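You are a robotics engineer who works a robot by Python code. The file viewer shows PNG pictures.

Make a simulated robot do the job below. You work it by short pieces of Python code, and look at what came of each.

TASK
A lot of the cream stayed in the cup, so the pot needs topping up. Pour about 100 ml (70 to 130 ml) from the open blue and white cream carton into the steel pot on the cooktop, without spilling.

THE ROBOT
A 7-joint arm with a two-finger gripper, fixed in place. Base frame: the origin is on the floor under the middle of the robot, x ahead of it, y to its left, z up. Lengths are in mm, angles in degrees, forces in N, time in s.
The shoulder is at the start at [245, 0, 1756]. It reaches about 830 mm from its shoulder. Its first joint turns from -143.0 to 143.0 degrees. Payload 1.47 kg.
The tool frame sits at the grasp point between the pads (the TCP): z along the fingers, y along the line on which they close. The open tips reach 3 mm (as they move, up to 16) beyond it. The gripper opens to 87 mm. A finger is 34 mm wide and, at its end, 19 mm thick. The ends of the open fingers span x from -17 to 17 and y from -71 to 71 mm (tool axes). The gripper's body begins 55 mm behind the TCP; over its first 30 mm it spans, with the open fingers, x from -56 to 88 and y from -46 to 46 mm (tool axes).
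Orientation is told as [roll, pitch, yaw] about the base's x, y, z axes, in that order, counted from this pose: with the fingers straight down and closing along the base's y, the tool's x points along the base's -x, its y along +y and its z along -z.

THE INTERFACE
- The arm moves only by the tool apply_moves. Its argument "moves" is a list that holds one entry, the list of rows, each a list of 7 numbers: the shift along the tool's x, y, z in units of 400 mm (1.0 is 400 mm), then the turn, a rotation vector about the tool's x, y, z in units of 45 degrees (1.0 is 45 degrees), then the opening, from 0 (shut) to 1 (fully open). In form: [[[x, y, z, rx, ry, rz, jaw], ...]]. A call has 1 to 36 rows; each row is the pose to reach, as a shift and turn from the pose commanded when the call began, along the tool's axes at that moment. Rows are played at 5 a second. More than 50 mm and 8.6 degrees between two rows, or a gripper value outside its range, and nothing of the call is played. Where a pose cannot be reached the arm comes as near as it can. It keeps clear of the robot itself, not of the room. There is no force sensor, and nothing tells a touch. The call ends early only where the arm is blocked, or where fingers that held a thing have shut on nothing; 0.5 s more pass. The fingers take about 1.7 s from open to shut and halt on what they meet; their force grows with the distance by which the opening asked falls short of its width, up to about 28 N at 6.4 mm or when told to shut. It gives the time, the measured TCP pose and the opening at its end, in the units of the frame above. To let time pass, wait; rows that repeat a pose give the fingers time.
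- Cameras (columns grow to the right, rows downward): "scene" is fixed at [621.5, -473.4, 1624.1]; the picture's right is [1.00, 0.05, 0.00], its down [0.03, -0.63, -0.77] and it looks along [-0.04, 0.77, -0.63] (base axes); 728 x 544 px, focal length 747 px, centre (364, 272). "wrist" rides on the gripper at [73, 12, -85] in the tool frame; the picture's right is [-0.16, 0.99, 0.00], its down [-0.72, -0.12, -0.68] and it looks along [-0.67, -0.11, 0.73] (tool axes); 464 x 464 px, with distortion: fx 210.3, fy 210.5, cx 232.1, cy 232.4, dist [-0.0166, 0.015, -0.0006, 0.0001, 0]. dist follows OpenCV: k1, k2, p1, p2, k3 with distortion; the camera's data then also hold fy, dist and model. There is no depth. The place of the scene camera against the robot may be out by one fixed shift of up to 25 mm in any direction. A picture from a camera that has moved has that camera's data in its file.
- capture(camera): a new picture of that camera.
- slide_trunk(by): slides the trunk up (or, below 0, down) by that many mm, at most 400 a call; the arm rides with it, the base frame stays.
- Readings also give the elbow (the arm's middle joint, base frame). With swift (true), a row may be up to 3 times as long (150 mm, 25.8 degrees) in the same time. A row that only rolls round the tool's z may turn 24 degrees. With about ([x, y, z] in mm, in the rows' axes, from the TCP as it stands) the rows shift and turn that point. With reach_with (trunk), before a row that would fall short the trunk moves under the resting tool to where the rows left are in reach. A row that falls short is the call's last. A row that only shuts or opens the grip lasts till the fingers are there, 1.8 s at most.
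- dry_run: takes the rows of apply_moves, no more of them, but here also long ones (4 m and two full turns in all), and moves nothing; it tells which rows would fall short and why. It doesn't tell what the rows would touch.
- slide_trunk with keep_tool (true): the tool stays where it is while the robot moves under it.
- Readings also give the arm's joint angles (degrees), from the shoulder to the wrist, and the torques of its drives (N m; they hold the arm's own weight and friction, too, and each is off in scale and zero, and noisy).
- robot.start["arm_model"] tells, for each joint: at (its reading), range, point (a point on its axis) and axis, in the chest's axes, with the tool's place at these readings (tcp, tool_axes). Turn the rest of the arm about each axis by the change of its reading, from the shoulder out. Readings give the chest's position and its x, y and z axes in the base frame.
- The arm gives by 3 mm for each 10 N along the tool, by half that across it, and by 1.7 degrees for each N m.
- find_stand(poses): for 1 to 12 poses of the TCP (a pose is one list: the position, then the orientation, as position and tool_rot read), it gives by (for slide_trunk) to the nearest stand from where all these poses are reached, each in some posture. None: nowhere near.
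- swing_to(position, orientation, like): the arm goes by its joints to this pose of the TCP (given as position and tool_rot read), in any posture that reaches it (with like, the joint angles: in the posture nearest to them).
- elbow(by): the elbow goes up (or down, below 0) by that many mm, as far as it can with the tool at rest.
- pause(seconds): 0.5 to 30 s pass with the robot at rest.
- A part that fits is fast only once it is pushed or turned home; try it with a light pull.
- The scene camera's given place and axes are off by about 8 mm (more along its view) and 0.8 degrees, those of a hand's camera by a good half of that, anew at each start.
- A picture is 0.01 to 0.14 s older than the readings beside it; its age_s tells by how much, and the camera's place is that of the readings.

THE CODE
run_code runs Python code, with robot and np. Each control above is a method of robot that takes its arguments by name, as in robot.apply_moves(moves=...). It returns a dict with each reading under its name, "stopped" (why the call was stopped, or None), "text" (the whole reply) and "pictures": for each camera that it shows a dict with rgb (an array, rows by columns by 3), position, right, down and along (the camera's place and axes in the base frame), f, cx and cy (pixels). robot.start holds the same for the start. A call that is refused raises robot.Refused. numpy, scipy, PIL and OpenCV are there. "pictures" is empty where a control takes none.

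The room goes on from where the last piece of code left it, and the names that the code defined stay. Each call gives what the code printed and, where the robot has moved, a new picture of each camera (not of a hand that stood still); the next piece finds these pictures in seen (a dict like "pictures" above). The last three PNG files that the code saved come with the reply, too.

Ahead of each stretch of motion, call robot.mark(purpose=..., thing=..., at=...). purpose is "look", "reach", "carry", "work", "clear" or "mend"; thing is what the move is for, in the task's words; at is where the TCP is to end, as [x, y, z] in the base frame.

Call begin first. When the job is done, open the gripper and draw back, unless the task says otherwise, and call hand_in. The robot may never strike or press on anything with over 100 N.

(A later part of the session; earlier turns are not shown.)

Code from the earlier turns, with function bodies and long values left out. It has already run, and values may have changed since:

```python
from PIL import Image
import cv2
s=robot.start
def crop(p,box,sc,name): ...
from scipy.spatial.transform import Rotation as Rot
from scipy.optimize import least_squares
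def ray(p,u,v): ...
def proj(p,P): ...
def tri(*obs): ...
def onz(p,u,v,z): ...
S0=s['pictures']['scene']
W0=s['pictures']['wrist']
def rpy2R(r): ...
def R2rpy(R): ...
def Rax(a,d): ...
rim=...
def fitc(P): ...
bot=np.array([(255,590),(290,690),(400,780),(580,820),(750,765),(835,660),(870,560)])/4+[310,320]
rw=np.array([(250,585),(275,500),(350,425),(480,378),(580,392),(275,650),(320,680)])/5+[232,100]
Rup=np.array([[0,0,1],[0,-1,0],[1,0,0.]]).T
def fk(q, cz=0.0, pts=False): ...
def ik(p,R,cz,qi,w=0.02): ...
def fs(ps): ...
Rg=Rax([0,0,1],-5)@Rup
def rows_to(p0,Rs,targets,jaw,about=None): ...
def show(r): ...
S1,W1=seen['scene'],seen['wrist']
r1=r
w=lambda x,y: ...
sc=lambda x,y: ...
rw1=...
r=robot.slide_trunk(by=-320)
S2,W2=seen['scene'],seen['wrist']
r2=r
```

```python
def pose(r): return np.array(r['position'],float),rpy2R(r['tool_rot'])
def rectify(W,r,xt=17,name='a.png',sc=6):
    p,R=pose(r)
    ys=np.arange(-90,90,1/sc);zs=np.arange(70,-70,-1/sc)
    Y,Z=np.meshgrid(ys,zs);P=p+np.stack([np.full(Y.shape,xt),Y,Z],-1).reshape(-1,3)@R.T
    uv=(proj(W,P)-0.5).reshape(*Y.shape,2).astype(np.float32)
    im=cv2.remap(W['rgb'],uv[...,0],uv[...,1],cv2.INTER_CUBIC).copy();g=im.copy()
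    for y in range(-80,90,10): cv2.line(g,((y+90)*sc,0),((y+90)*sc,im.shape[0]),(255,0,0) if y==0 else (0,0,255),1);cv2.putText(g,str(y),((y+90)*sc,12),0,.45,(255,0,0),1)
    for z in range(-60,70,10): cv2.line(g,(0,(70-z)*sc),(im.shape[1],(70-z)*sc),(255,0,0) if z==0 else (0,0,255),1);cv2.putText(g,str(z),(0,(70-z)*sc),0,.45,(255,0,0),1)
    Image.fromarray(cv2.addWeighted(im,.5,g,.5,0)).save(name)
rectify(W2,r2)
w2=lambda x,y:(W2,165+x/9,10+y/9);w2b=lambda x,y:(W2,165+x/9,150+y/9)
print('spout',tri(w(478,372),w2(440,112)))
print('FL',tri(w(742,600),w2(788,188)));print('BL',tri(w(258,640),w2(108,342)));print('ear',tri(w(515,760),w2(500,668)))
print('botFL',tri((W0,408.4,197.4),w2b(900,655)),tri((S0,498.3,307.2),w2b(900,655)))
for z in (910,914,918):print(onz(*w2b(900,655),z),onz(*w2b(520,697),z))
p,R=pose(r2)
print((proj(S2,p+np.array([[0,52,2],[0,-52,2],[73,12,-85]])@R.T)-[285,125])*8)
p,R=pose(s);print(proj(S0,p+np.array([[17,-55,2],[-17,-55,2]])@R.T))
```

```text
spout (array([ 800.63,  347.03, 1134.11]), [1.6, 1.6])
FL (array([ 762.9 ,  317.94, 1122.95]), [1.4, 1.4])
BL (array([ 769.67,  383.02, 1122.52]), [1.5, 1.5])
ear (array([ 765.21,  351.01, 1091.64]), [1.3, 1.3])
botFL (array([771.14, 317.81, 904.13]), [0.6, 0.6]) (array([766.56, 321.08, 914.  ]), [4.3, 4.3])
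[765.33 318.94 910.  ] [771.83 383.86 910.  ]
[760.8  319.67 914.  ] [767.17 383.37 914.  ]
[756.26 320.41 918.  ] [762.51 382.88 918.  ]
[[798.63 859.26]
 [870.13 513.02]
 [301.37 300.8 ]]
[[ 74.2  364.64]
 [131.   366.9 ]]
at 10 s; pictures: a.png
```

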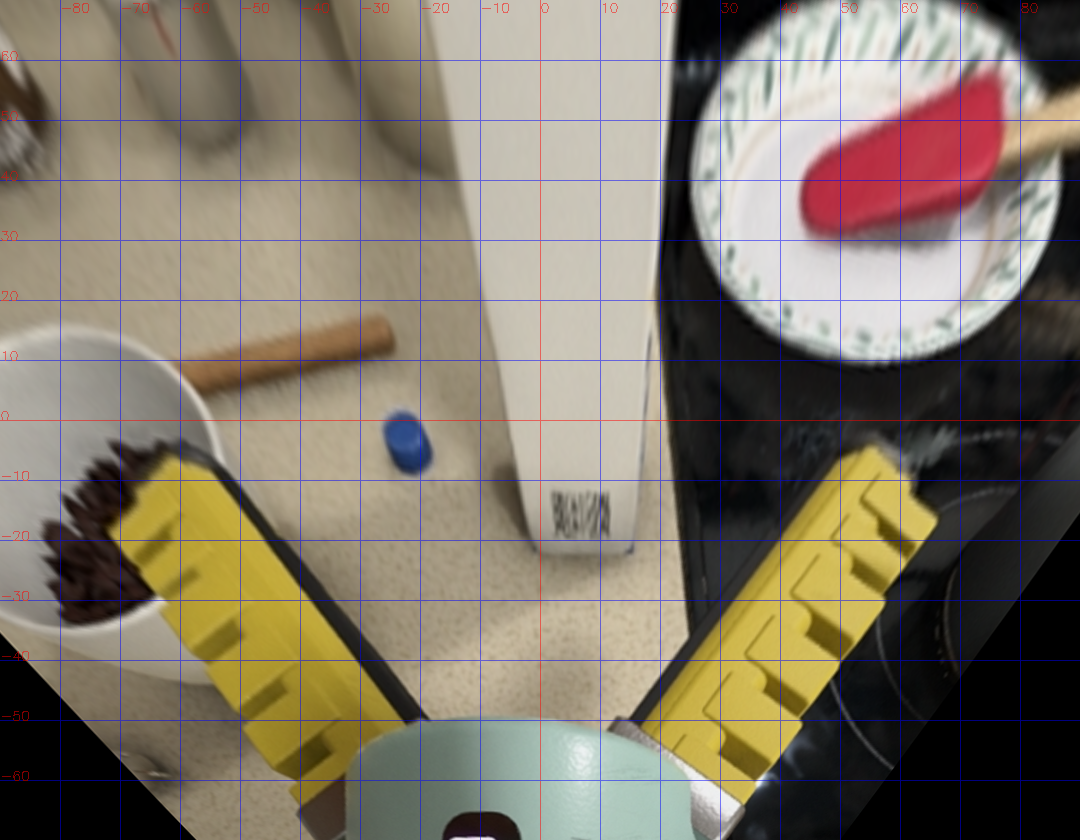

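```python
for z in (800,850): print('oven handle',onz(S0,240,540,z),onz(S0,275,440,z),onz(W0,250,82,z),onz(W0,330,70,z))
q=np.array(r['joint angles'])
for cz in np.linspace(1350,1105,6):
    q,e=ik(np.array([610,360,1050.]),Rg,cz,q);P=fk(q,cz,True)[2];print(cz,q,P[P[:,2].argmin()])
robot.mark(purpose='reach',thing='cream carton',at=[610,360,1050])
r=robot.slide_trunk(by=-245,keep_tool=True);show(r)
```

```text
oven handle [445.09  13.62 800.  ] [465.58 165.1  800.  ] [457.16 -79.35 800.  ] [464.29  99.28 800.  ]
oven handle [455.79 -15.93 850.  ] [475.04 126.36 850.  ] [450.4  -81.83 850.  ] [456.92  81.66 850.  ]
1350.0 [-74.    14.74   1.27   7.53 -91.75 -25.74 -73.97] [ 610.  360. 1050.]
1301.0 [-72.61  13.3    0.53  12.76 -88.96 -25.65 -90.98] [ 322.71  236.   1047.45]
1252.0 [ -71.6    13.29   -0.2    16.    -87.08  -25.72 -104.26] [ 323.57  240.29 1013.34]
1203.0 [ -70.92   14.13   -0.85   18.17  -85.57  -25.93 -115.68] [311.22 205.38 979.62]
1154.0 [ -70.5    15.62   -1.38   19.5   -84.31  -26.24 -125.65] [314.8  218.96 949.97]
1105.0 [ -70.22   17.65   -1.78   20.09  -83.27  -26.63 -134.2 ] [305.55 189.45 923.34]
{'stopped': None, 'time_s': 14.0, 'position': [610.7, 359.3, 1050.0], 'tool_rot': [38.8, 89.8, -146.3], 'opening': 86.8, 'joint angles': [-73.2, 17.6, 1.2, 20.2, -79.5, -27.1, -134.2], 'joint torques': [0.18, 14.28, 1.13, 3.81, -1.01, 1.11, 0.06], 'elbow': [335.5, 270.1, 944.7], 'chest position': [-0.3, -0.6, 1106.3]}
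at 14 s; pictures: scene, wrist
```

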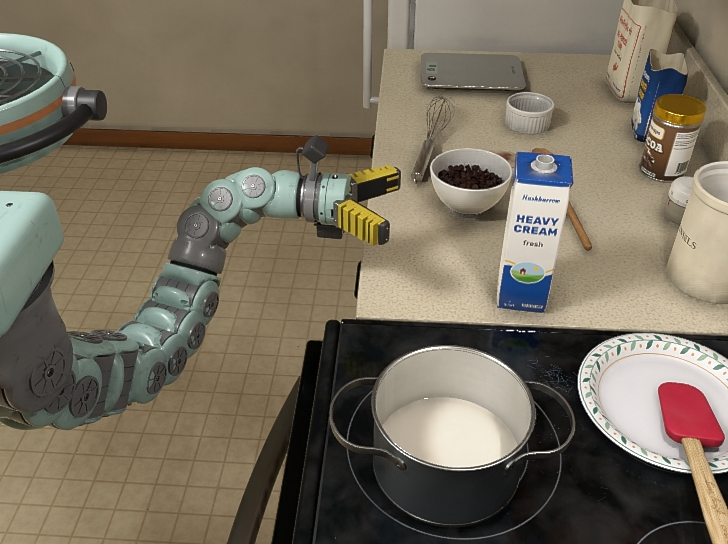

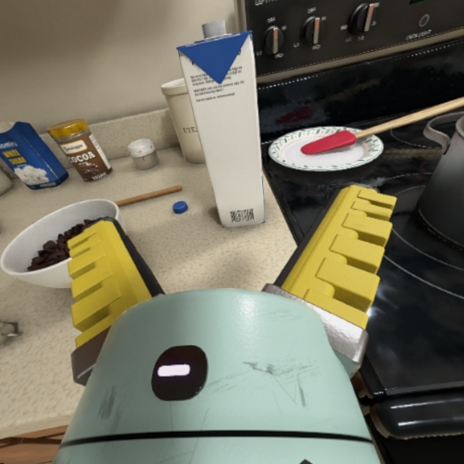

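```python
S3,W3=seen['scene'],seen['wrist'];r3=r
def adjS(S,x):
    M=Rot.from_rotvec(np.radians(x[3:6])).as_matrix();d=dict(S);d['position']=S['position']+x[:3]
    for k in('right','down','along'): d[k]=M@S[k]
    return d
def adjW(W,r,x):
    p,R=pose(r);M=R@Rot.from_rotvec(np.radians(x[9:12])).as_matrix()@R.T;d=dict(W);d['position']=W['position']+R@x[6:9]
    for k in('right','down','along'): d[k]=M@W[k]
    return d
uvw=lambda o:o[1:]
pts={'spout':{'S':uvw(sc(562,265)),1:uvw(w(478,372)),2:uvw(w2(440,112))},
'FL':{'S':uvw(sc(160,540)),1:uvw(w(742,600)),2:uvw(w2(788,188))},
'BL':{'S':uvw(sc(172,168)),1:uvw(w(258,640)),2:uvw(w2(108,342))},
'FR':{'S':uvw(sc(935,608)),1:uvw(w(697,232))},'BR':{'S':uvw(sc(918,232)),1:uvw(w(255,280))},
'ear':{'S':uvw(sc(105,640)),1:uvw(w(515,760)),2:uvw(w2(500,668))},
'botFL':{'S':(498.3,307.2),0:(408.4,197.4),2:uvw(w2b(900,655))},
'botFR':{'S':(544.5,312.8),0:(396.4,215.6)},'TRw':{'S':(569.7,187.2),0:(453.4,273.2)},
'house':{'S':(470+318/6,130+848/6),0:(232+935/5,100+604/5)},
'spoon':{'S':(470+708/6,130+705/6),1:(213,279),2:uvw(w2b(135,338))},
}
tpts={'led':((173.5,370.5),(285+400/8,125+402/8)),'ribR':((395.5,197.5),(285+712/8,125+785/8)),'ribL':((68,240.5),(285+822/8,125+312/8))}
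names=list(pts);Ws={0:(W0,s),1:(W1,r1),2:(W2,r2)}
X0=[tri(*[((S0 if k=='S' else Ws[k][0]),*uv) for k,uv in pts[n].items()])[0] for n in names]
T0=[[31,0,-65],[17,70,-12],[17,-70,-12]]
def res(x):
    C={'S':adjS(S0,x),**{k:adjW(*Ws[k],x) for k in Ws}};X=x[12:12+3*len(names)].reshape(-1,3);T=x[12+3*len(names):-4].reshape(-1,3);c=x[-4:]
    o=[x[:3]/14,x[3:6]/.5,x[6:9]/3,x[9:12]/.3]
    for n,P in zip(names,X):
        for k,uv in pts[n].items(): o.append((proj(C[k],P)[0]-uv)/.7)
    p,R=pose(r2)
    for (a,b),t in zip(tpts.values(),T):
        o+=[(proj(C[2],p+R@t)[0]-a)/1.5,(proj(C['S'],p+R@t)[0]-b)/1.]
    o.append([T[0,1]/.5,(T[1,1]+T[2,1])/.5,(T[1,2]-T[2,2])/.5,(T[1,0]-17)/.5,(T[2,0]-17)/.5])
    for k,rr in (('S',rim),(0,rw),(1,rw1)):
        P=np.array([onz(C[k],*q,c[2]) for q in rr]);o.append((np.linalg.norm(P[:,:2]-c[:2],axis=1)-c[3]-(1 if k=='S' else 0))/1.5)
    return np.concatenate(o)
b=least_squares(res,np.r_[np.zeros(12),np.ravel(X0),np.ravel(T0),688,42,1012,85],loss='soft_l1');cal=b.x[:12]
print(cal,np.abs(b.fun).max(),b.cost)
for n,P in zip(names+list(tpts),b.x[12:-4].reshape(-1,3)): print(n,P)
print('rim',b.x[-4:])
```

```text
[  0.96  -5.85 -11.29   0.24   0.08   0.3    2.71   4.06  -0.45  -0.37
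  -0.02   0.36] 1.50465499559031 9.99709420250854
spout [ 799.36  342.72 1136.9 ]
FL [ 762.28  313.63 1125.45]
BL [ 769.81  378.89 1125.43]
FR [ 828.03  304.86 1126.51]
BR [ 836.99  371.64 1125.03]
ear [ 764.6   346.85 1094.32]
botFL [763.89 315.06 913.58]
botFR [827.38 307.37 913.2 ]
TRw [ 828.13  311.63 1116.67]
house [788.5  309.13 984.1 ]
spoon [912.81 459.43 916.8 ]
led [ 37.73   0.   -75.55]
ribR [ 16.92  72.61 -14.16]
ribL [ 17.02 -72.64 -14.18]
rim [ 683.82   43.2  1018.03   83.69]
at 14 s; pictures: none, as the robot has not moved
```

```python
from scipy.spatial.transform import Slerp
C0=np.array([799.3,342.5,913.5]);Rg7=Rax([0,0,1],-6.8)@Rup
cmd=[np.array([610,360,1050.]),Rg]
def ease(n): t=np.arange(1,n+1)/n;return t*t*(3-2*t)
def line(p0,Ra,p1,Rb,n):
    sl=Slerp([0,1],Rot.from_matrix([Ra,Rb]));return [(p0+(p1-p0)*a,sl(a).as_matrix()) for a in ease(n)]
def play(T,jaw,dry=False,**k):
    global cmd,r
    m=rows_to(cmd[0],cmd[1],T,jaw)
    if dry: print(robot.dry_run(moves=m)['text']);return
    r=robot.apply_moves(moves=m,**k);cmd=[np.array(T[-1][0],float),T[-1][1]];show(r)
    p,R=pose(r);print('err',p-cmd[0],np.degrees(Rot.from_matrix(R@cmd[1].T).as_rotvec()))
    return r
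P2=C0+[0,0,110]-Rg7[:,2]*60
T=line(*cmd,P2,Rg7,8);play(T,1,dry=True)
robot.mark(purpose='reach',thing='cream carton',at=list(map(float,P2)))
play(T,[76/87]*8)
```

```text
every row is in reach
{'stopped': None, 'time_s': 16.1, 'position': [739.5, 350.0, 1024.1], 'tool_rot': [93.3, 89.7, -93.2], 'opening': 76.9, 'joint angles': [-62.4, 22.2, 5.2, 10.9, -74.5, -21.0, -113.6], 'joint torques': [0.52, 16.01, 0.9, 4.83, -1.05, 0.48, -0.01], 'elbow': [422.8, 265.5, 971.7], 'chest position': [-0.3, -0.6, 1106.3]}
err [-0.22  0.4   0.6 ] [-0.3   0.02  0.3 ]
at 16 s; pictures: scene, wrist
```

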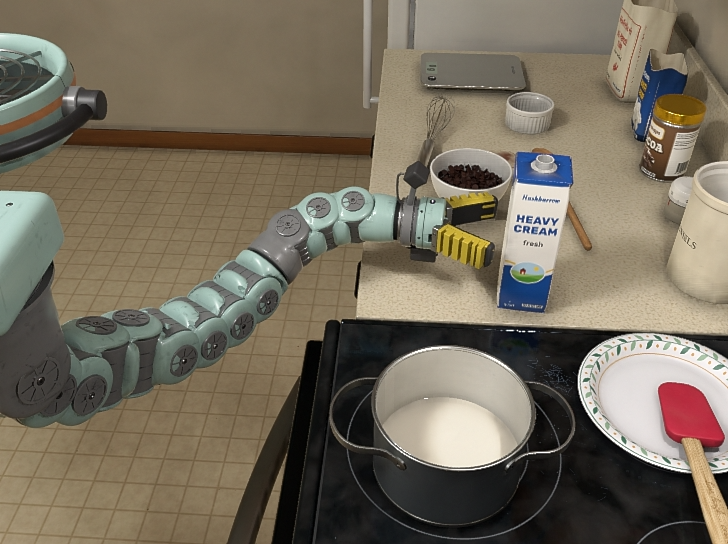

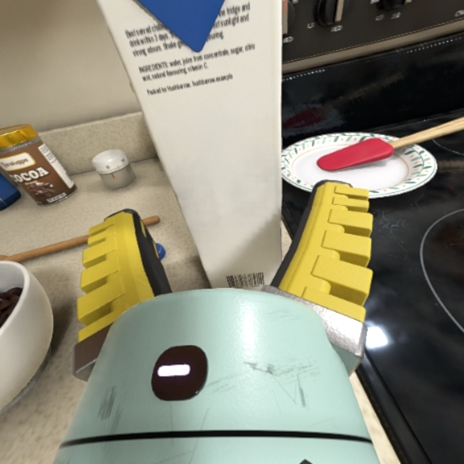

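```python
S4,W4=seen['scene'],seen['wrist'];r4=r
rectify(adjW(W4,r4,cal),r4,name='a.png');rectify(adjW(W2,r2,cal),r2,name='b.png')
def box(C,Rc,h=212,wd=65.5):
    c=[np.array([a*wd/2,b_*wd/2,z]) for z in(0,h) for a,b_ in((-1,-1),(1,-1),(1,1),(-1,1))]
    E=[(i,(i+1)%4) for i in range(4)]+[(4+i,4+(i+1)%4) for i in range(4)]+[(i,i+4) for i in range(4)]
    return [C+np.linspace(c[i],c[j],20)@Rc.T for i,j in E]
def overlay(cam,lines,bx,sc,name):
    im=np.array(Image.fromarray(cam['rgb']).crop(bx).resize((int((bx[2]-bx[0])*sc),int((bx[3]-bx[1])*sc)),Image.BICUBIC))
    for L in lines:
        uv=(proj(cam,L)-bx[:2])*sc;cv2.polylines(im,[np.clip(uv,-9000,9000).round().astype(np.int32)],False,(255,0,0),1)
    Image.fromarray(im).save(name)
overlay(adjW(W4,r4,cal),box(C0,Rax([0,0,1],-7)),(0,0,464,464),2,'c.png')
```

```text
at 16 s; pictures: a.png, b.png, c.png
```

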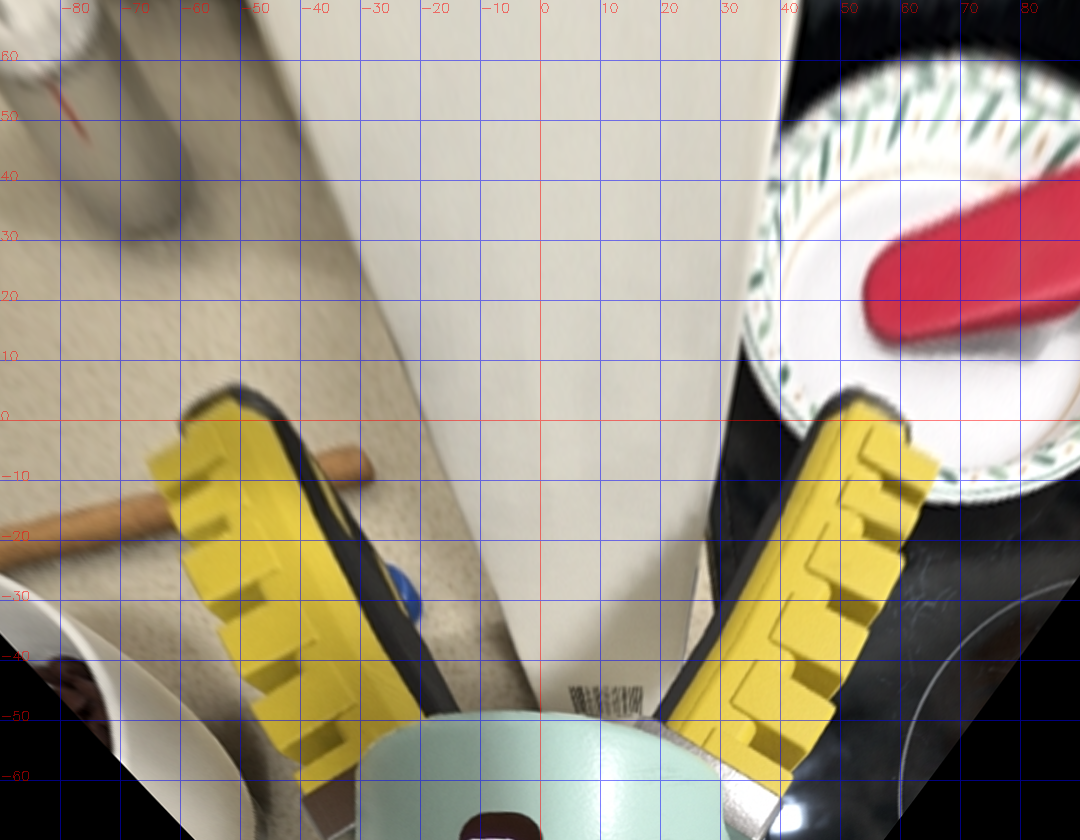

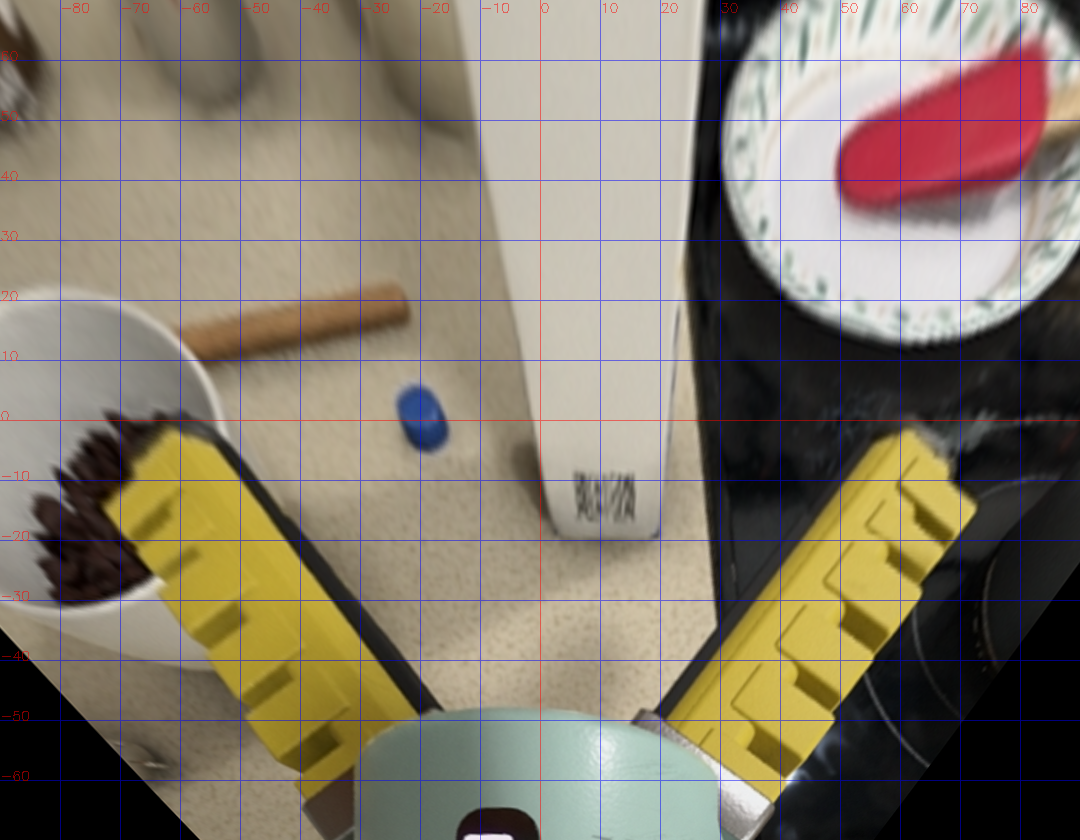

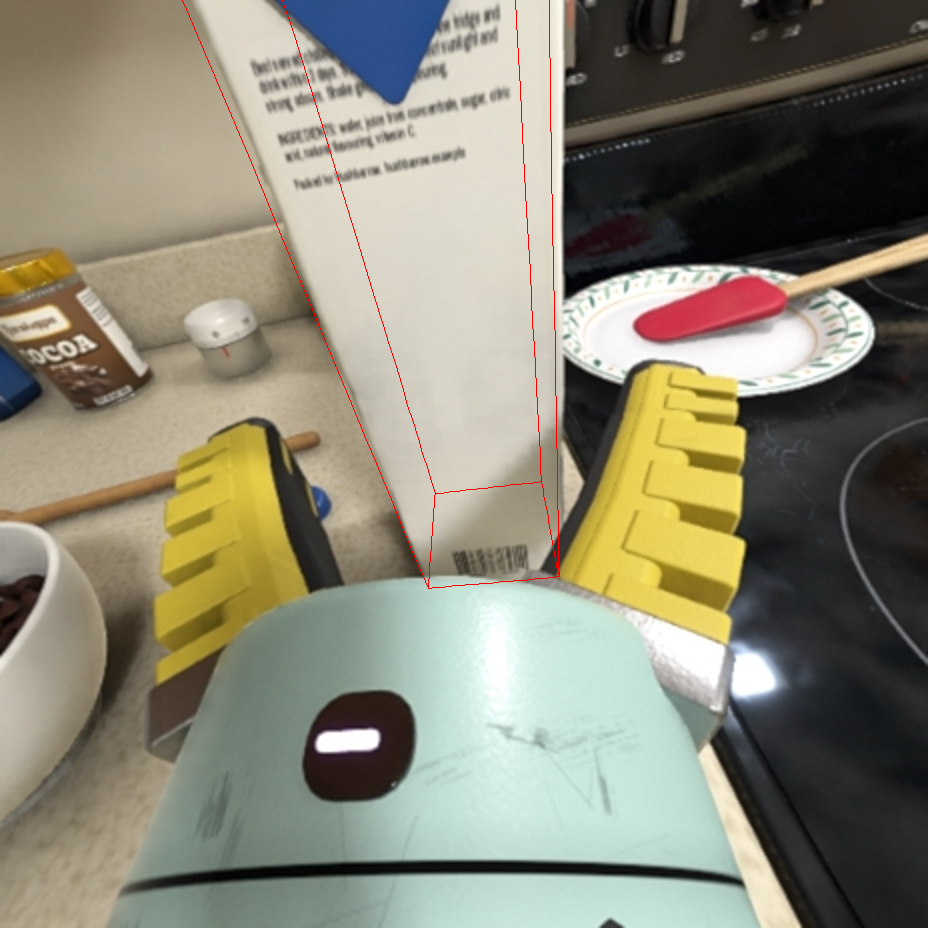

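```python
PG=C0+[0,0,110]-Rg7[:,2]*18+Rg7[:,1]*1.3
robot.mark(purpose='reach',thing='cream carton',at=list(map(float,PG)))
T=line(*cmd,PG,Rg7,4);T.append(T[-1]);play(T,1,dry=True)
play(T,[76/87]*4+[0])
```

```text
every row is in reach
{'stopped': None, 'time_s': 18.5, 'position': [781.6, 343.5, 1023.6], 'tool_rot': [92.0, 89.6, -94.6], 'opening': 66.5, 'joint angles': [-59.5, 25.7, 6.2, 5.5, -80.5, -18.4, -101.8], 'joint torques': [0.16, 17.6, 0.71, 6.52, -1.1, -0.08, 0.06], 'elbow': [449.9, 263.5, 1002.3], 'chest position': [-0.2, -0.6, 1106.3]}
err [0.33 0.16 0.1 ] [-0.4   0.03  0.2 ]
at 19 s; pictures: scene, wrist
```

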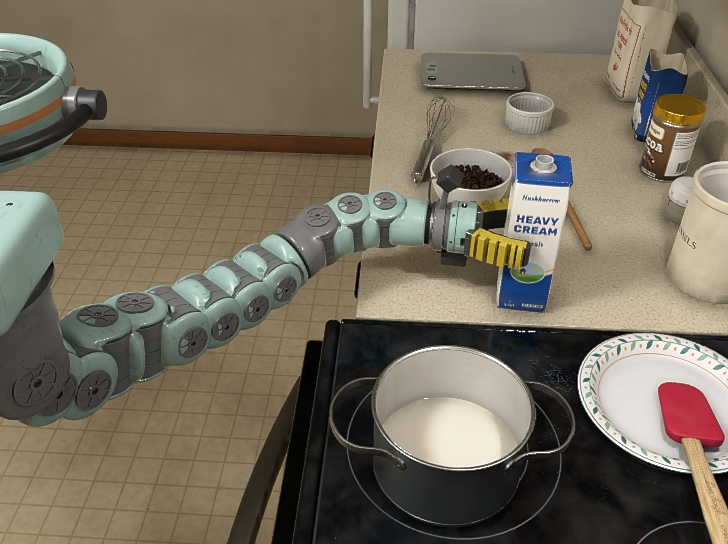

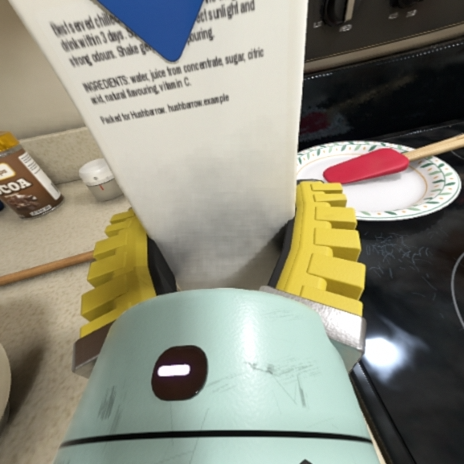

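```python
S5,W5=seen['scene'],seen['wrist'];r5=r
rectify(adjW(W5,r5,cal),r5,name='a.png');crop(S5,(425,140,595,320),6,'b.png')
a=robot.capture(camera='scene');b_=robot.capture(camera='scene');print(a['text'],b_['text'])
print(np.abs(a['pictures']['scene']['rgb'].astype(int)-b_['pictures']['scene']['rgb']).mean())
```

```text
taken taken
0.7970113526179703
at 19 s; pictures: a.png, b.png
```

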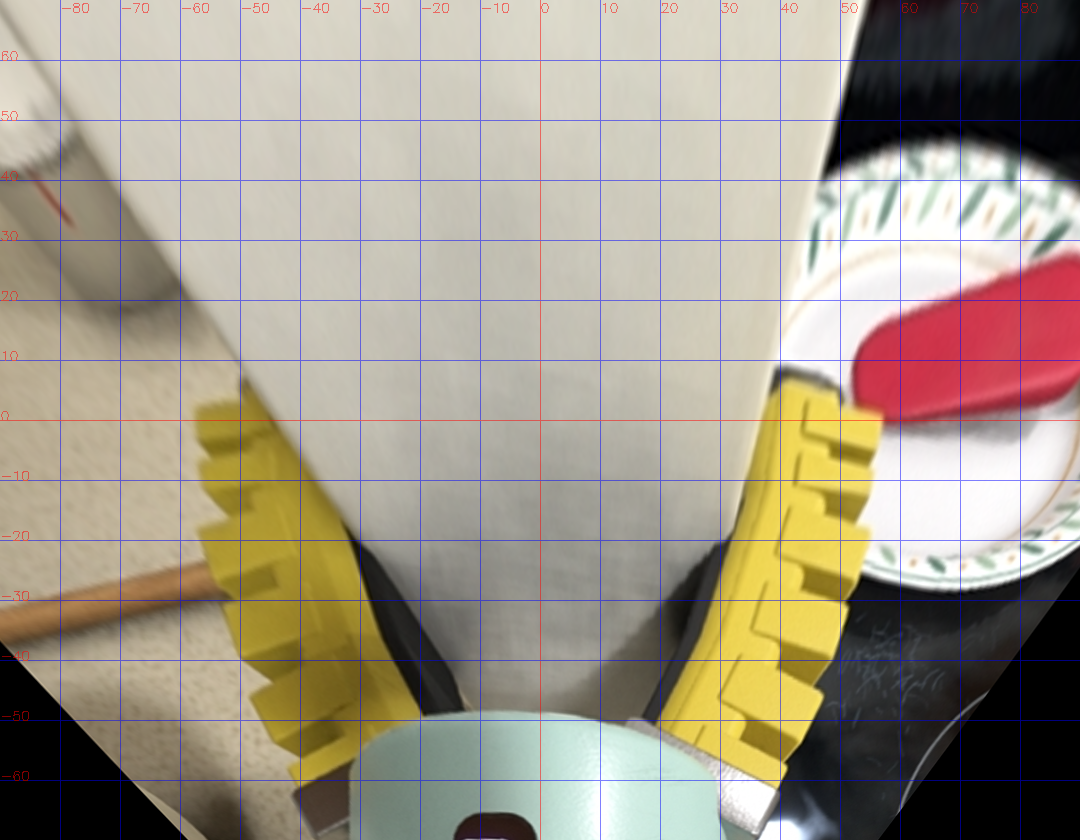

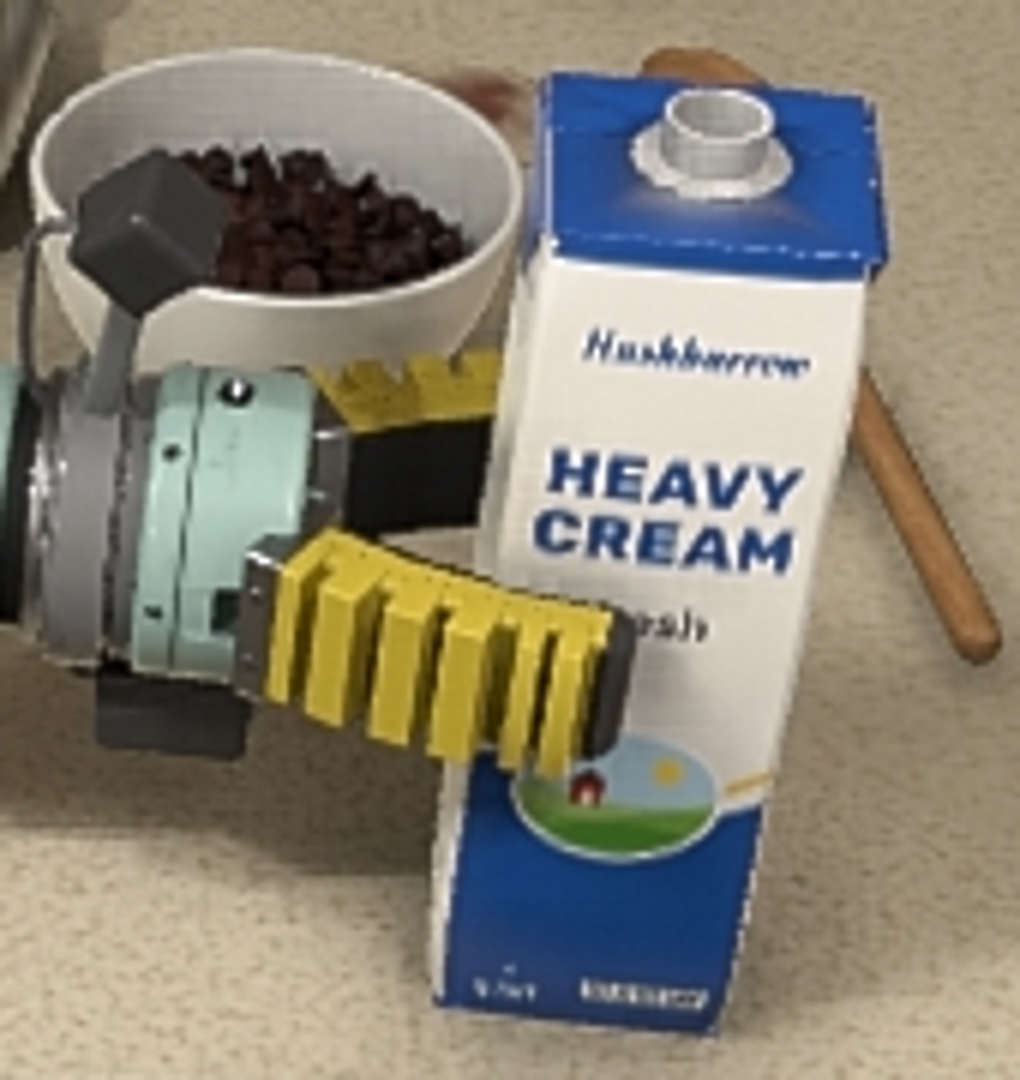

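```python
def avg(cam='scene',n=6):
    ps=[robot.capture(camera=cam)['pictures'][cam] for _ in range(n)];d=dict(ps[0]);d['fl']=np.mean([p['rgb'] for p in ps],0).astype(np.float32);d['rgb']=d['fl'].round().astype(np.uint8);return d
SA=avg()
robot.mark(purpose='carry',thing='cream carton',at=list(map(float,PG+[0,0,50])))
r=robot.slide_trunk(by=50);show(r);cmd[0]=cmd[0]+[0,0,50]
```

```text
{'stopped': None, 'time_s': 19.7, 'position': [779.6, 342.3, 1071.5], 'tool_rot': [61.1, 89.7, -125.4], 'opening': 66.6, 'joint angles': [-59.4, 25.7, 6.1, 5.6, -80.4, -18.4, -102.0], 'joint torques': [-0.11, 24.21, 1.24, 12.56, -1.52, 1.07, -0.02], 'elbow': [449.8, 261.0, 1048.1], 'chest position': [-0.3, 0.6, 1154.7]}
at 20 s; pictures: scene, wrist
```

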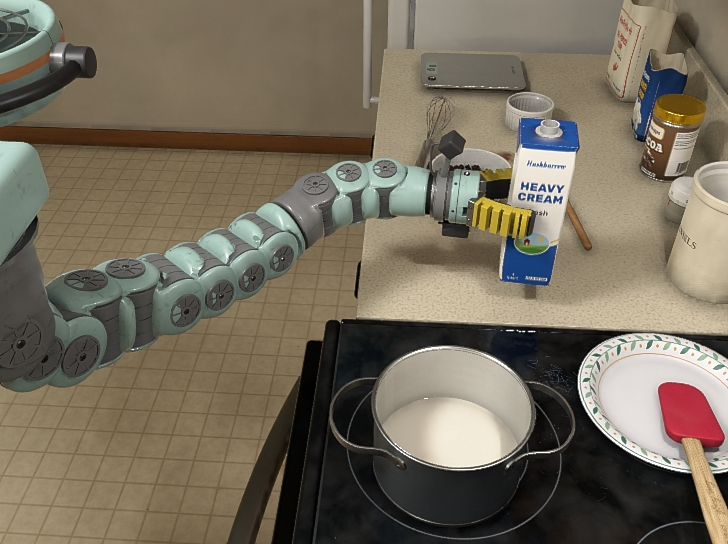

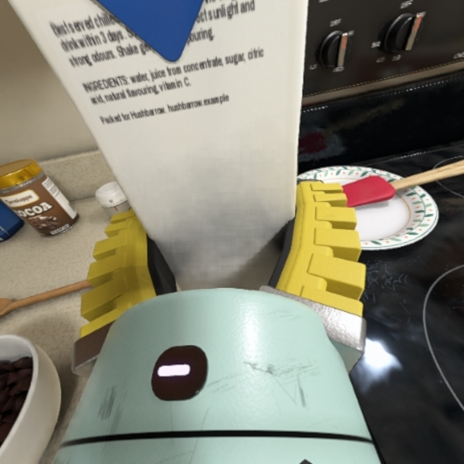

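```python
S6,W6=seen['scene'],seen['wrist'];r6=r
def Jz(q,off=[0,0,18]):
    J=[]
    for i in range(7):
        d=np.zeros(7);d[i]=.01;a,Ra=fk(q+d);b,Rb=fk(q-d);J.append(((a+Ra@off)-(b+Rb@off))[2]/np.radians(.02)/1000)
    return np.array(J)
J=Jz(np.array(r6['joint angles']));dt=np.array(r6['joint torques'])-r5['joint torques'];print(J,dt,dt/J,'N',J@dt/(J@J))
def Vcap(th,wd=64,L=210,lip=(9.5,222.5),head=0):
    u=(np.arange(200)+.5)/200*wd-wd/2;h=(np.arange(600)+.5)/600*L;U,H=np.meshgrid(u,h);t=np.radians(th)
    z=H*np.cos(t)-U*np.sin(t);zl=max(lip[1]*np.cos(t),L*np.cos(t))-lip[0]*np.sin(t)+head
    return np.clip((zl-z)/.3+.5,0,1).mean()*wd*wd*L/1000
print([(t,round(Vcap(t))) for t in (40,50,60,70,75,78,80,82,84,86,88,90,92,94,96,98,100,105,110)])
crop(SA,(370,340,545,480),6,'a.png');crop(S6,(480,100,600,310),5,'b.png')
```

```text
[ 0.    1.65  0.13  1.45 -0.2   0.15  0.  ] [-0.27  6.61  0.53  6.04 -0.42  1.15 -0.08] [-inf 4.01 3.94 4.17 2.07 7.65 -inf] N 4.081016984273484
[(40, 841), (50, 823), (60, 795), (70, 740), (75, 686), (78, 633), (80, 581), (82, 524), (84, 468), (86, 413), (88, 358), (90, 302), (92, 253), (94, 204), (96, 154), (98, 115), (100, 92), (105, 60), (110, 45)]
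at 20 s; pictures: a.png, b.png
```

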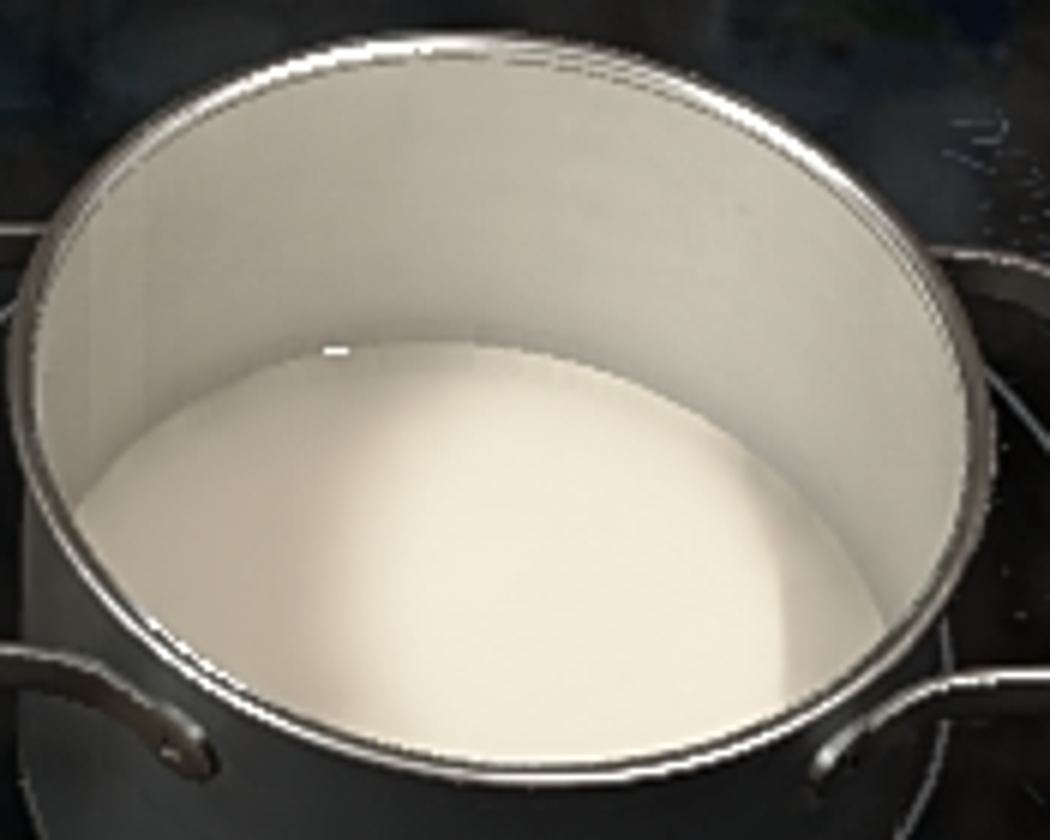

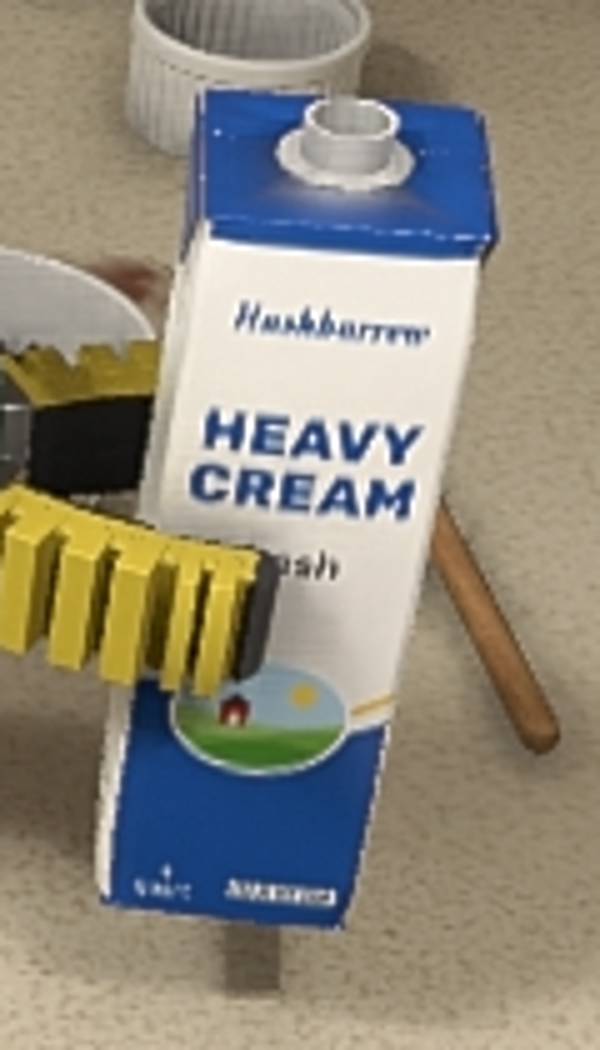

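```python
from scipy.ndimage import map_coordinates,gaussian_filter1d
SC=adjS(S0,cal)
edge=np.array([(80,505),(150,428),(250,372),(450,341),(600,368),(700,412),(800,492),(885,620)])/6+[370,340]
for z in (930,935,940,945): print(z,fitc(np.array([onz(SC,*q,z) for q in edge])))
inn=np.array([(38,380),(110,183),(250,88),(480,58),(700,108),(860,218),(968,430),(900,615),(750,730),(550,765),(330,727),(150,615),(65,485)])/6+[370,340]
for z in (1014,1018): print('inner rim',z,fitc(np.array([onz(SC,*q,z) for q in inn])),fitc(np.array([onz(SC,*q,z) for q in rim])))
for z in (918,922,926): print('bot',z,fitc(np.array([onz(SC,*q,z) for q in bot[:-1]])))
PC=np.array([684.,43.]);PR=81.
def unwrap(S,z0=920,z1=960):
    ph=np.radians(np.arange(160,10,-.25));zs=np.arange(z1,z0,-.1)
    PH,Z=np.meshgrid(ph,zs);P=np.stack([PC[0]+PR*np.cos(PH),PC[1]+PR*np.sin(PH),Z],-1)
    uv=proj(SC,P.reshape(-1,3))-.5;im=S.get('fl',S['rgb']).astype(float)
    return np.degrees(ph),zs,np.stack([map_coordinates(im[...,c],[uv[:,1],uv[:,0]],order=1).reshape(Z.shape) for c in range(3)],-1)
def level(S,pr=True):
    ph,zs,U=unwrap(S);out=[]
    for a,b in((140,125),(125,113),(100,85),(85,70),(70,55),(50,35)):
        m=(ph<a)&(ph>b);g=gaussian_filter1d(U[:,m].mean((1,2)),4,order=1);i=g[20:-20].argmax()+20
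        ww=np.clip(g[i-15:i+16]-g[i]*.4,0,None);out.append((zs[i-15:i+16]@ww/ww.sum(),g[i]*10))
    out=np.array(out)
    if pr: print(out[:,0],out[:,1].round(0))
    return out[:,0]
for S in(S0,S1,S2,S3,S4,S5,SA,S6): level(S)
Image.fromarray(np.clip((np.vstack([unwrap(S)[2] for S in (S1,SA)])-120)*2,0,255).astype(np.uint8)).save('a.png')
```

```text
930 (array([684.07,  48.74]), np.float64(81.10401014180198), np.float64(0.18971917345412237))
935 (array([683.62,  44.87]), np.float64(80.5101127842364), np.float64(0.18832992382771663))
940 (array([683.17,  41.01]), np.float64(79.9162154266713), np.float64(0.18694067420123903))
945 (array([682.72,  37.14]), np.float64(79.32231806911143), np.float64(0.1855514245747495))
inner rim 1014 (array([683.94,  45.93]), np.float64(80.21932608854685), np.float64(0.7989768647197206)) (array([684.17,  46.75]), np.float64(85.24084624117533), np.float64(0.5804477667025623))
inner rim 1018 (array([683.53,  42.42]), np.float64(79.68346929641848), np.float64(0.7936397819924284)) (array([683.75,  43.24]), np.float64(84.6714462143665), np.float64(0.5765704357223642))
bot 918 (array([683.39,  47.05]), np.float64(83.1619415374996), np.float64(0.7323051387133912))
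bot 922 (array([683.04,  44.02]), np.float64(82.68318192946975), np.float64(0.7280892905179626))
bot 926 (array([682.68,  40.99]), np.float64(82.20442232144728), np.float64(0.7238734423225036))
[936.02 936.1  935.95 935.52 935.11 932.1 ] [10. 12. 14. 18. 18.  4.]
[935.96 936.1  935.92 935.52 935.1  932.46] [ 9. 11. 14. 19. 18.  5.]
[935.92 936.05 935.85 935.51 935.11 933.47] [ 8. 10. 13. 18. 20.  4.]
[935.76 935.86 935.72 935.55 935.13 934.37] [ 7.  7. 10. 24. 22.  5.]
[935.76 935.88 935.71 935.54 935.12 934.36] [ 7.  7. 10. 23. 22.  5.]
[935.71 935.89 935.71 935.55 935.12 934.41] [ 7.  7. 10. 24. 22.  5.]
[935.76 935.87 935.72 935.54 935.12 934.39] [ 7.  7. 10. 24. 22.  5.]
[935.77 935.9  935.73 935.55 935.12 934.33] [ 7.  7. 10. 24. 22.  5.]
at 20 s; pictures: a.png
```

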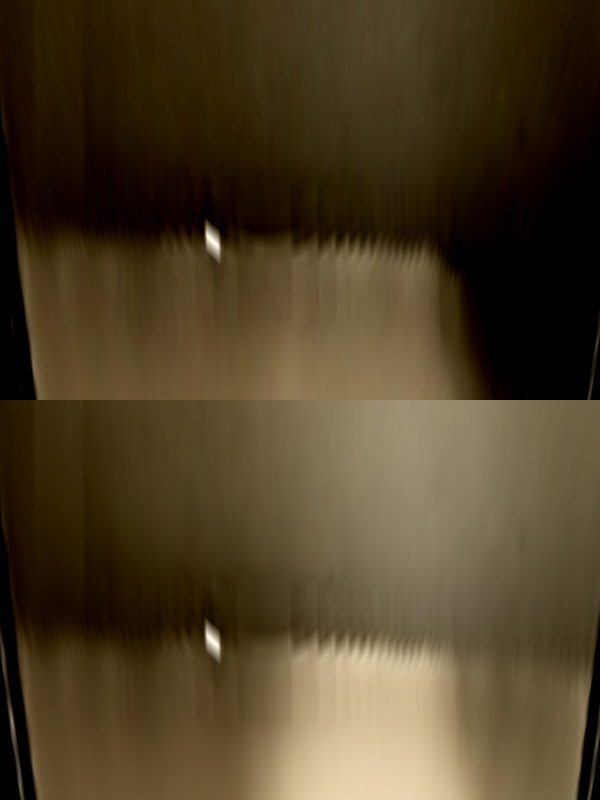

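```python
PC=np.array([683.4,42.8]);PR=80.2;L0=level(SA)
YAW=-20;Rp=Rax([0,0,1],YAW)@Rup;LIP=np.array([113.5,10,18])
def Rt(t,yaw=YAW): return Rax([0,0,1],yaw)@Rup@Rax([0,0,1],t)
PP=np.r_[PC,0]-32*Rp[:,1]-Rt(90)@LIP;PP[2]=1072;print(PP)
n=20;T=[];ss=lambda t:np.clip(t,0,1)**2*(3-2*np.clip(t,0,1))
for i in range(1,n+1):
    a=ss(i/15);T.append((cmd[0]+(PP-cmd[0])*a,Rt(79*ss(i/n),-6.8+(YAW+6.8)*a)))
q=np.array(r['joint angles'])
for p,R in T[1::3]:
    q,e=ik(p,R,1155,q);P=fk(q,1155,True)[2];print(q.round(),P[[6,8,10,12]].round().tolist(),(p+R@LIP).round())
d=robot.dry_run(moves=rows_to(*cmd,T,0))['text'];print(d)
if d.startswith('every'):
    robot.mark(purpose='carry',thing='cream carton',at=list(map(float,PP)));play(T,0);tilt=79
```

```text
[936.62 936.77 936.86 936.79 936.62 936.33] [ 7.  7. 10. 24. 22.  6.]
[ 716.25  185.68 1072.  ]
[ -61.   25.    7.    7.  -78.  -19. -102.] [[353.0, 157.0, 1046.0], [417.0, 225.0, 1038.0], [480.0, 294.0, 1052.0], [551.0, 351.0, 1070.0]] [ 794.  319. 1186.]
[ -62.   21.    9.   12.  -68.  -21. -104.] [[346.0, 142.0, 1016.0], [412.0, 208.0, 1005.0], [471.0, 274.0, 1033.0], [539.0, 328.0, 1066.0]] [ 776.  266. 1182.]
[-60.  18.   9.  18. -63. -24. -99.] [[341.0, 120.0, 989.0], [408.0, 183.0, 975.0], [462.0, 247.0, 1015.0], [523.0, 297.0, 1062.0]] [ 748.  192. 1168.]
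[-56.  15.   8.  22. -63. -26. -88.] [[336.0, 100.0, 971.0], [404.0, 161.0, 954.0], [453.0, 222.0, 1002.0], [509.0, 267.0, 1058.0]] [ 718.  124. 1145.]
[-54.  14.   7.  24. -64. -27. -75.] [[333.0, 90.0, 963.0], [400.0, 149.0, 943.0], [447.0, 209.0, 995.0], [501.0, 250.0, 1057.0]] [ 698.   83. 1117.]
[-53.  14.   7.  24. -64. -27. -63.] [[332.0, 89.0, 962.0], [399.0, 149.0, 943.0], [447.0, 208.0, 995.0], [500.0, 249.0, 1057.0]] [ 695.   74. 1093.]
[-53.  14.   6.  24. -65. -26. -58.] [[332.0, 89.0, 962.0], [399.0, 150.0, 942.0], [446.0, 209.0, 995.0], [500.0, 249.0, 1057.0]] [ 694.   73. 1084.]
every row is in reach
{'stopped': None, 'time_s': 24.2, 'position': [716.6, 184.5, 1070.9], 'tool_rot': [-89.9, 11.1, 69.8], 'opening': 66.6, 'joint angles': [-50.1, 13.7, 3.2, 23.9, -68.9, -25.8, -59.5], 'joint torques': [0.07, 19.19, 2.53, 9.71, -1.31, 3.87, 0.04], 'elbow': [424.4, 184.0, 963.1], 'chest position': [-0.2, 0.7, 1154.8]}
err [ 0.35 -1.18 -1.1 ] [-0.06  0.13 -0.22]
at 24 s; pictures: scene, wrist
```

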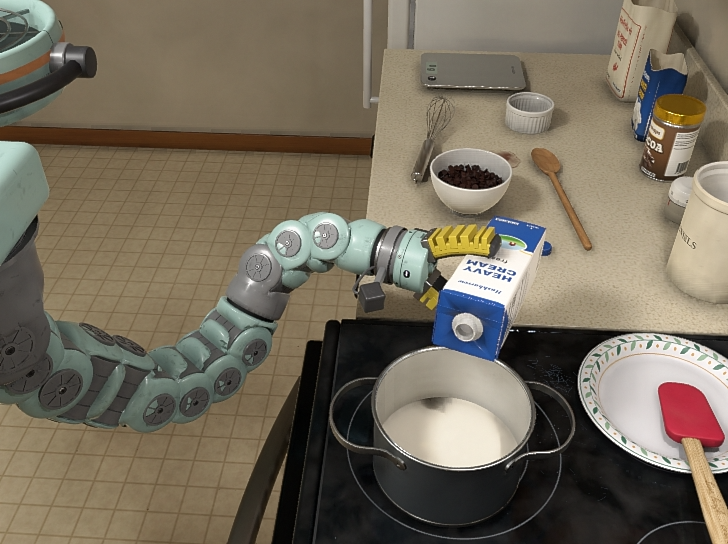

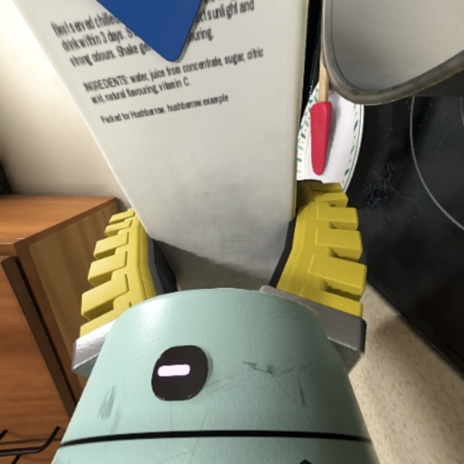

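```python
S7,W7=seen['scene'],seen['wrist'];r7=r
def cart(r):
    p,R=pose(r);Rc=R@Rup.T;C=p+R@[-110,0,18];a=np.linspace(0,2*np.pi,30)
    return box(C,Rc)+[C+np.c_[11*np.cos(a),11*np.sin(a),np.full(30,223.5)]@Rc.T,np.linspace(p+R@LIP,np.r_[(p+R@LIP)[:2],937],5)]
overlay(adjS(S7,cal),cart(r7),(360,200,570,480),4,'a.png');print(level(S7)-L0)
```

```text
[936.8  935.76 926.59 936.81 936.62 936.27] [ 9.  8.  5. 24. 22.  6.]
[  0.19  -1.01 -10.27   0.02   0.    -0.06]
at 24 s; pictures: a.png
```

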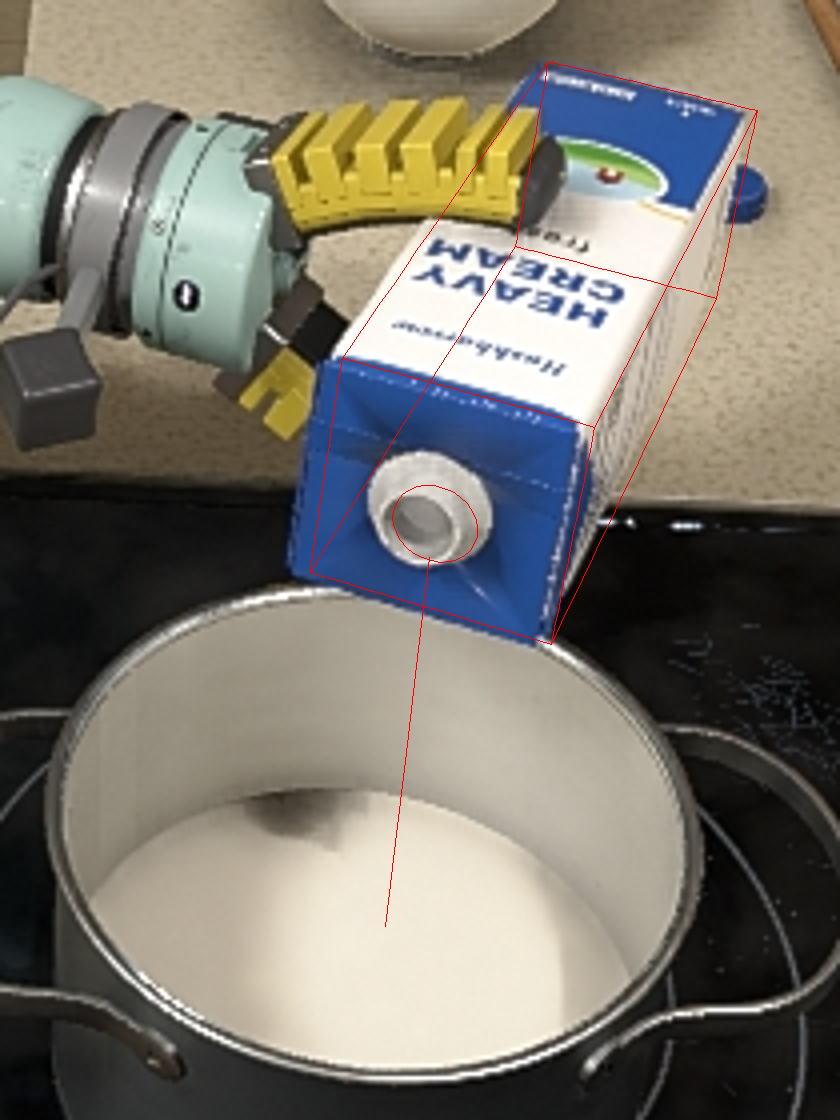

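```python
ML=np.pi*PR**2/1000
zs_=np.arange(950,931,-.1);secs=[(145,128),(84,74),(74,64),(64,55),(48,34)];UV=[]
for a,b in secs:
    PH,Z=np.meshgrid(np.radians(np.arange(a,b,-.4)),zs_);UV.append((proj(SC,np.stack([PC[0]+PR*np.cos(PH),PC[1]+PR*np.sin(PH),Z],-1).reshape(-1,3))-.5).reshape(*Z.shape,2).astype(np.float32))
def lev(S):
    g0=S['rgb'].astype(np.float32).mean(2);o=[]
    for uv in UV:
        g=gaussian_filter1d(cv2.remap(g0,uv[...,0],uv[...,1],cv2.INTER_LINEAR).mean(1),4,order=1);i=g[16:-16].argmax()+16
        ww=np.clip(g[i-15:i+16]-g[i]*.4,0,None)+1e-9;o.append(zs_[i-15:i+16]@ww/ww.sum())
    return np.array(o)
def stream(S):
    g=S['rgb'][372:392,430:480].astype(float).mean(2);return np.median(np.abs(g[:,2:]-g[:,:-2]).max(1))
LB=lev(S7);print(LB,lev(SA),stream(S7),stream(SA))
def roll(ts):
    global tilt,r,cmd
    T=[(PP,Rt(t)) for t in ts];r=robot.apply_moves(moves=rows_to(*cmd,T,0));cmd=[PP.copy(),T[-1][1]];tilt=ts[-1]
log=[];frames=[]
def look():
    S=r['pictures'].get('scene') or robot.capture(camera='scene')['pictures']['scene']
    d=(lev(S)-LB)*ML;log.append((r['time_s'],tilt,float(np.median(d)),stream(S),d));frames.append(S);return log[-1]
robot.mark(purpose='work',thing='cream carton',at=list(map(float,PP)))
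why='';on=None
try:
    roll([81,83,84.5,86])
    for it in range(45):
        t,_,V,st,d=look()
        k=max(0,len(log)-3);rate=max(0,(V-log[k][2])/(t-log[k][0])) if len(log)>1 else 0
        r1_=max(0,(V-log[-2][2])/(t-log[-2][0])) if len(log)>1 else V
        if on is None and (st>8 or V>5): on=(t,tilt)
        if V+min(max(rate,r1_),50)*.85>=98: why='target';break
        if on and t-on[0]>3.5 and V<8: why='gauge?';break
        if on is None and tilt>=93: why='no flow';break
        if r['stopped']: why='stopped';break
        if on is None: roll([tilt+1,tilt+2])
        elif max(rate,r1_)<13 and tilt<min(on[1]+8,96): roll([tilt+.7,tilt+1.4])
        else: r=robot.pause(seconds=.5)
finally:
    roll([tilt-6,tilt-13,tilt-18,tilt-20])
look();print(why,on);show(r)
for l in log: print(l)
ims=[np.array(Image.fromarray(f['rgb']).crop((370,280,540,475)).resize((255,292))) for f in frames][-20:]
while len(ims)%5: ims.append(ims[0]*0)
Image.fromarray(np.vstack([np.hstack(ims[i:i+5]) for i in range(0,len(ims),5)])).save('a.png')
```

```text
[936.93 936.79 936.81 936.53 936.19] [936.82 936.76 936.82 936.52 936.28] 4.666666666666671 3.0
target (28.8, 94)
{'stopped': None, 'time_s': 37.1, 'position': [716.5, 184.7, 1069.6], 'tool_rot': [-89.9, 13.3, 70.0], 'opening': 66.6, 'joint angles': [-50.6, 13.6, 3.8, 24.0, -67.9, -25.9, -61.5], 'joint torques': [0.48, 17.76, 2.25, 8.29, -1.18, 3.13, 0.14], 'elbow': [423.8, 185.7, 959.9], 'chest position': [-0.1, 0.7, 1154.8]}
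(25.3, 86, -0.02781503227661958, np.float64(4.833333333333343), array([-0.03, -0.3 ,  0.26, -0.32, -0.01]))
(26.2, 88, 0.08172832036485712, np.float64(4.333333333333343), array([ 0.39, -1.46,  0.08, -0.1 ,  1.17]))
(27.0, 90, 0.15468988913992077, np.float64(4.333333333333343), array([ 0.74, -1.55,  0.15,  0.09,  1.42]))
(28.0, 92, 0.1447888507766514, np.float64(4.666666666666657), array([ 0.96, -3.31,  0.14, -0.13,  1.01]))
(28.8, 94, 7.469700592544461, np.float64(95.33333333333333), array([17.09, -0.16,  3.23,  7.47, 12.37]))
(29.6, 95.4, 18.290484081431153, np.float64(114.16666666666666), array([25.57, 10.83, 12.36, 18.29, 22.92]))
(30.3, 95.4, 37.67904926746033, np.float64(109.83333333333334), array([48.16, 32.59, 36.47, 37.68, 42.74]))
(30.9, 95.4, 40.115254298312706, np.float64(110.5), array([48.98, 34.25, 36.85, 40.12, 45.58]))
(31.6, 95.4, 52.6869779838371, np.float64(111.0), array([61.  , 52.13, 47.4 , 52.69, 54.71]))
(32.3, 95.4, 57.58898316658992, np.float64(101.83333333333334), array([64.37, 55.51, 55.99, 57.59, 60.58]))
(33.0, 96.80000000000001, 64.16297427105681, np.float64(108.0), array([69.45, 64.16, 58.2 , 63.93, 67.89]))
(33.7, 96.80000000000001, 77.93554147806607, np.float64(115.83333333333333), array([86.17, 77.94, 70.97, 77.64, 79.35]))
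(34.4, 96.80000000000001, 84.81254016359384, np.float64(110.16666666666666), array([97.07, 79.78, 80.75, 84.81, 91.01]))
(35.0, 96.80000000000001, 85.70240626241299, np.float64(103.66666666666667), array([98.41, 80.09, 80.4 , 85.7 , 92.72]))
(35.7, 96.80000000000001, 96.62237965861368, np.float64(106.5), array([103.97,  91.2 ,  89.67,  96.62, 101.22]))
(37.1, 76.80000000000001, 101.85866698769816, np.float64(5.333333333333343), array([109.25, 100.74,  96.44, 101.86, 105.69]))
at 37 s; pictures: scene, wrist, a.png
```

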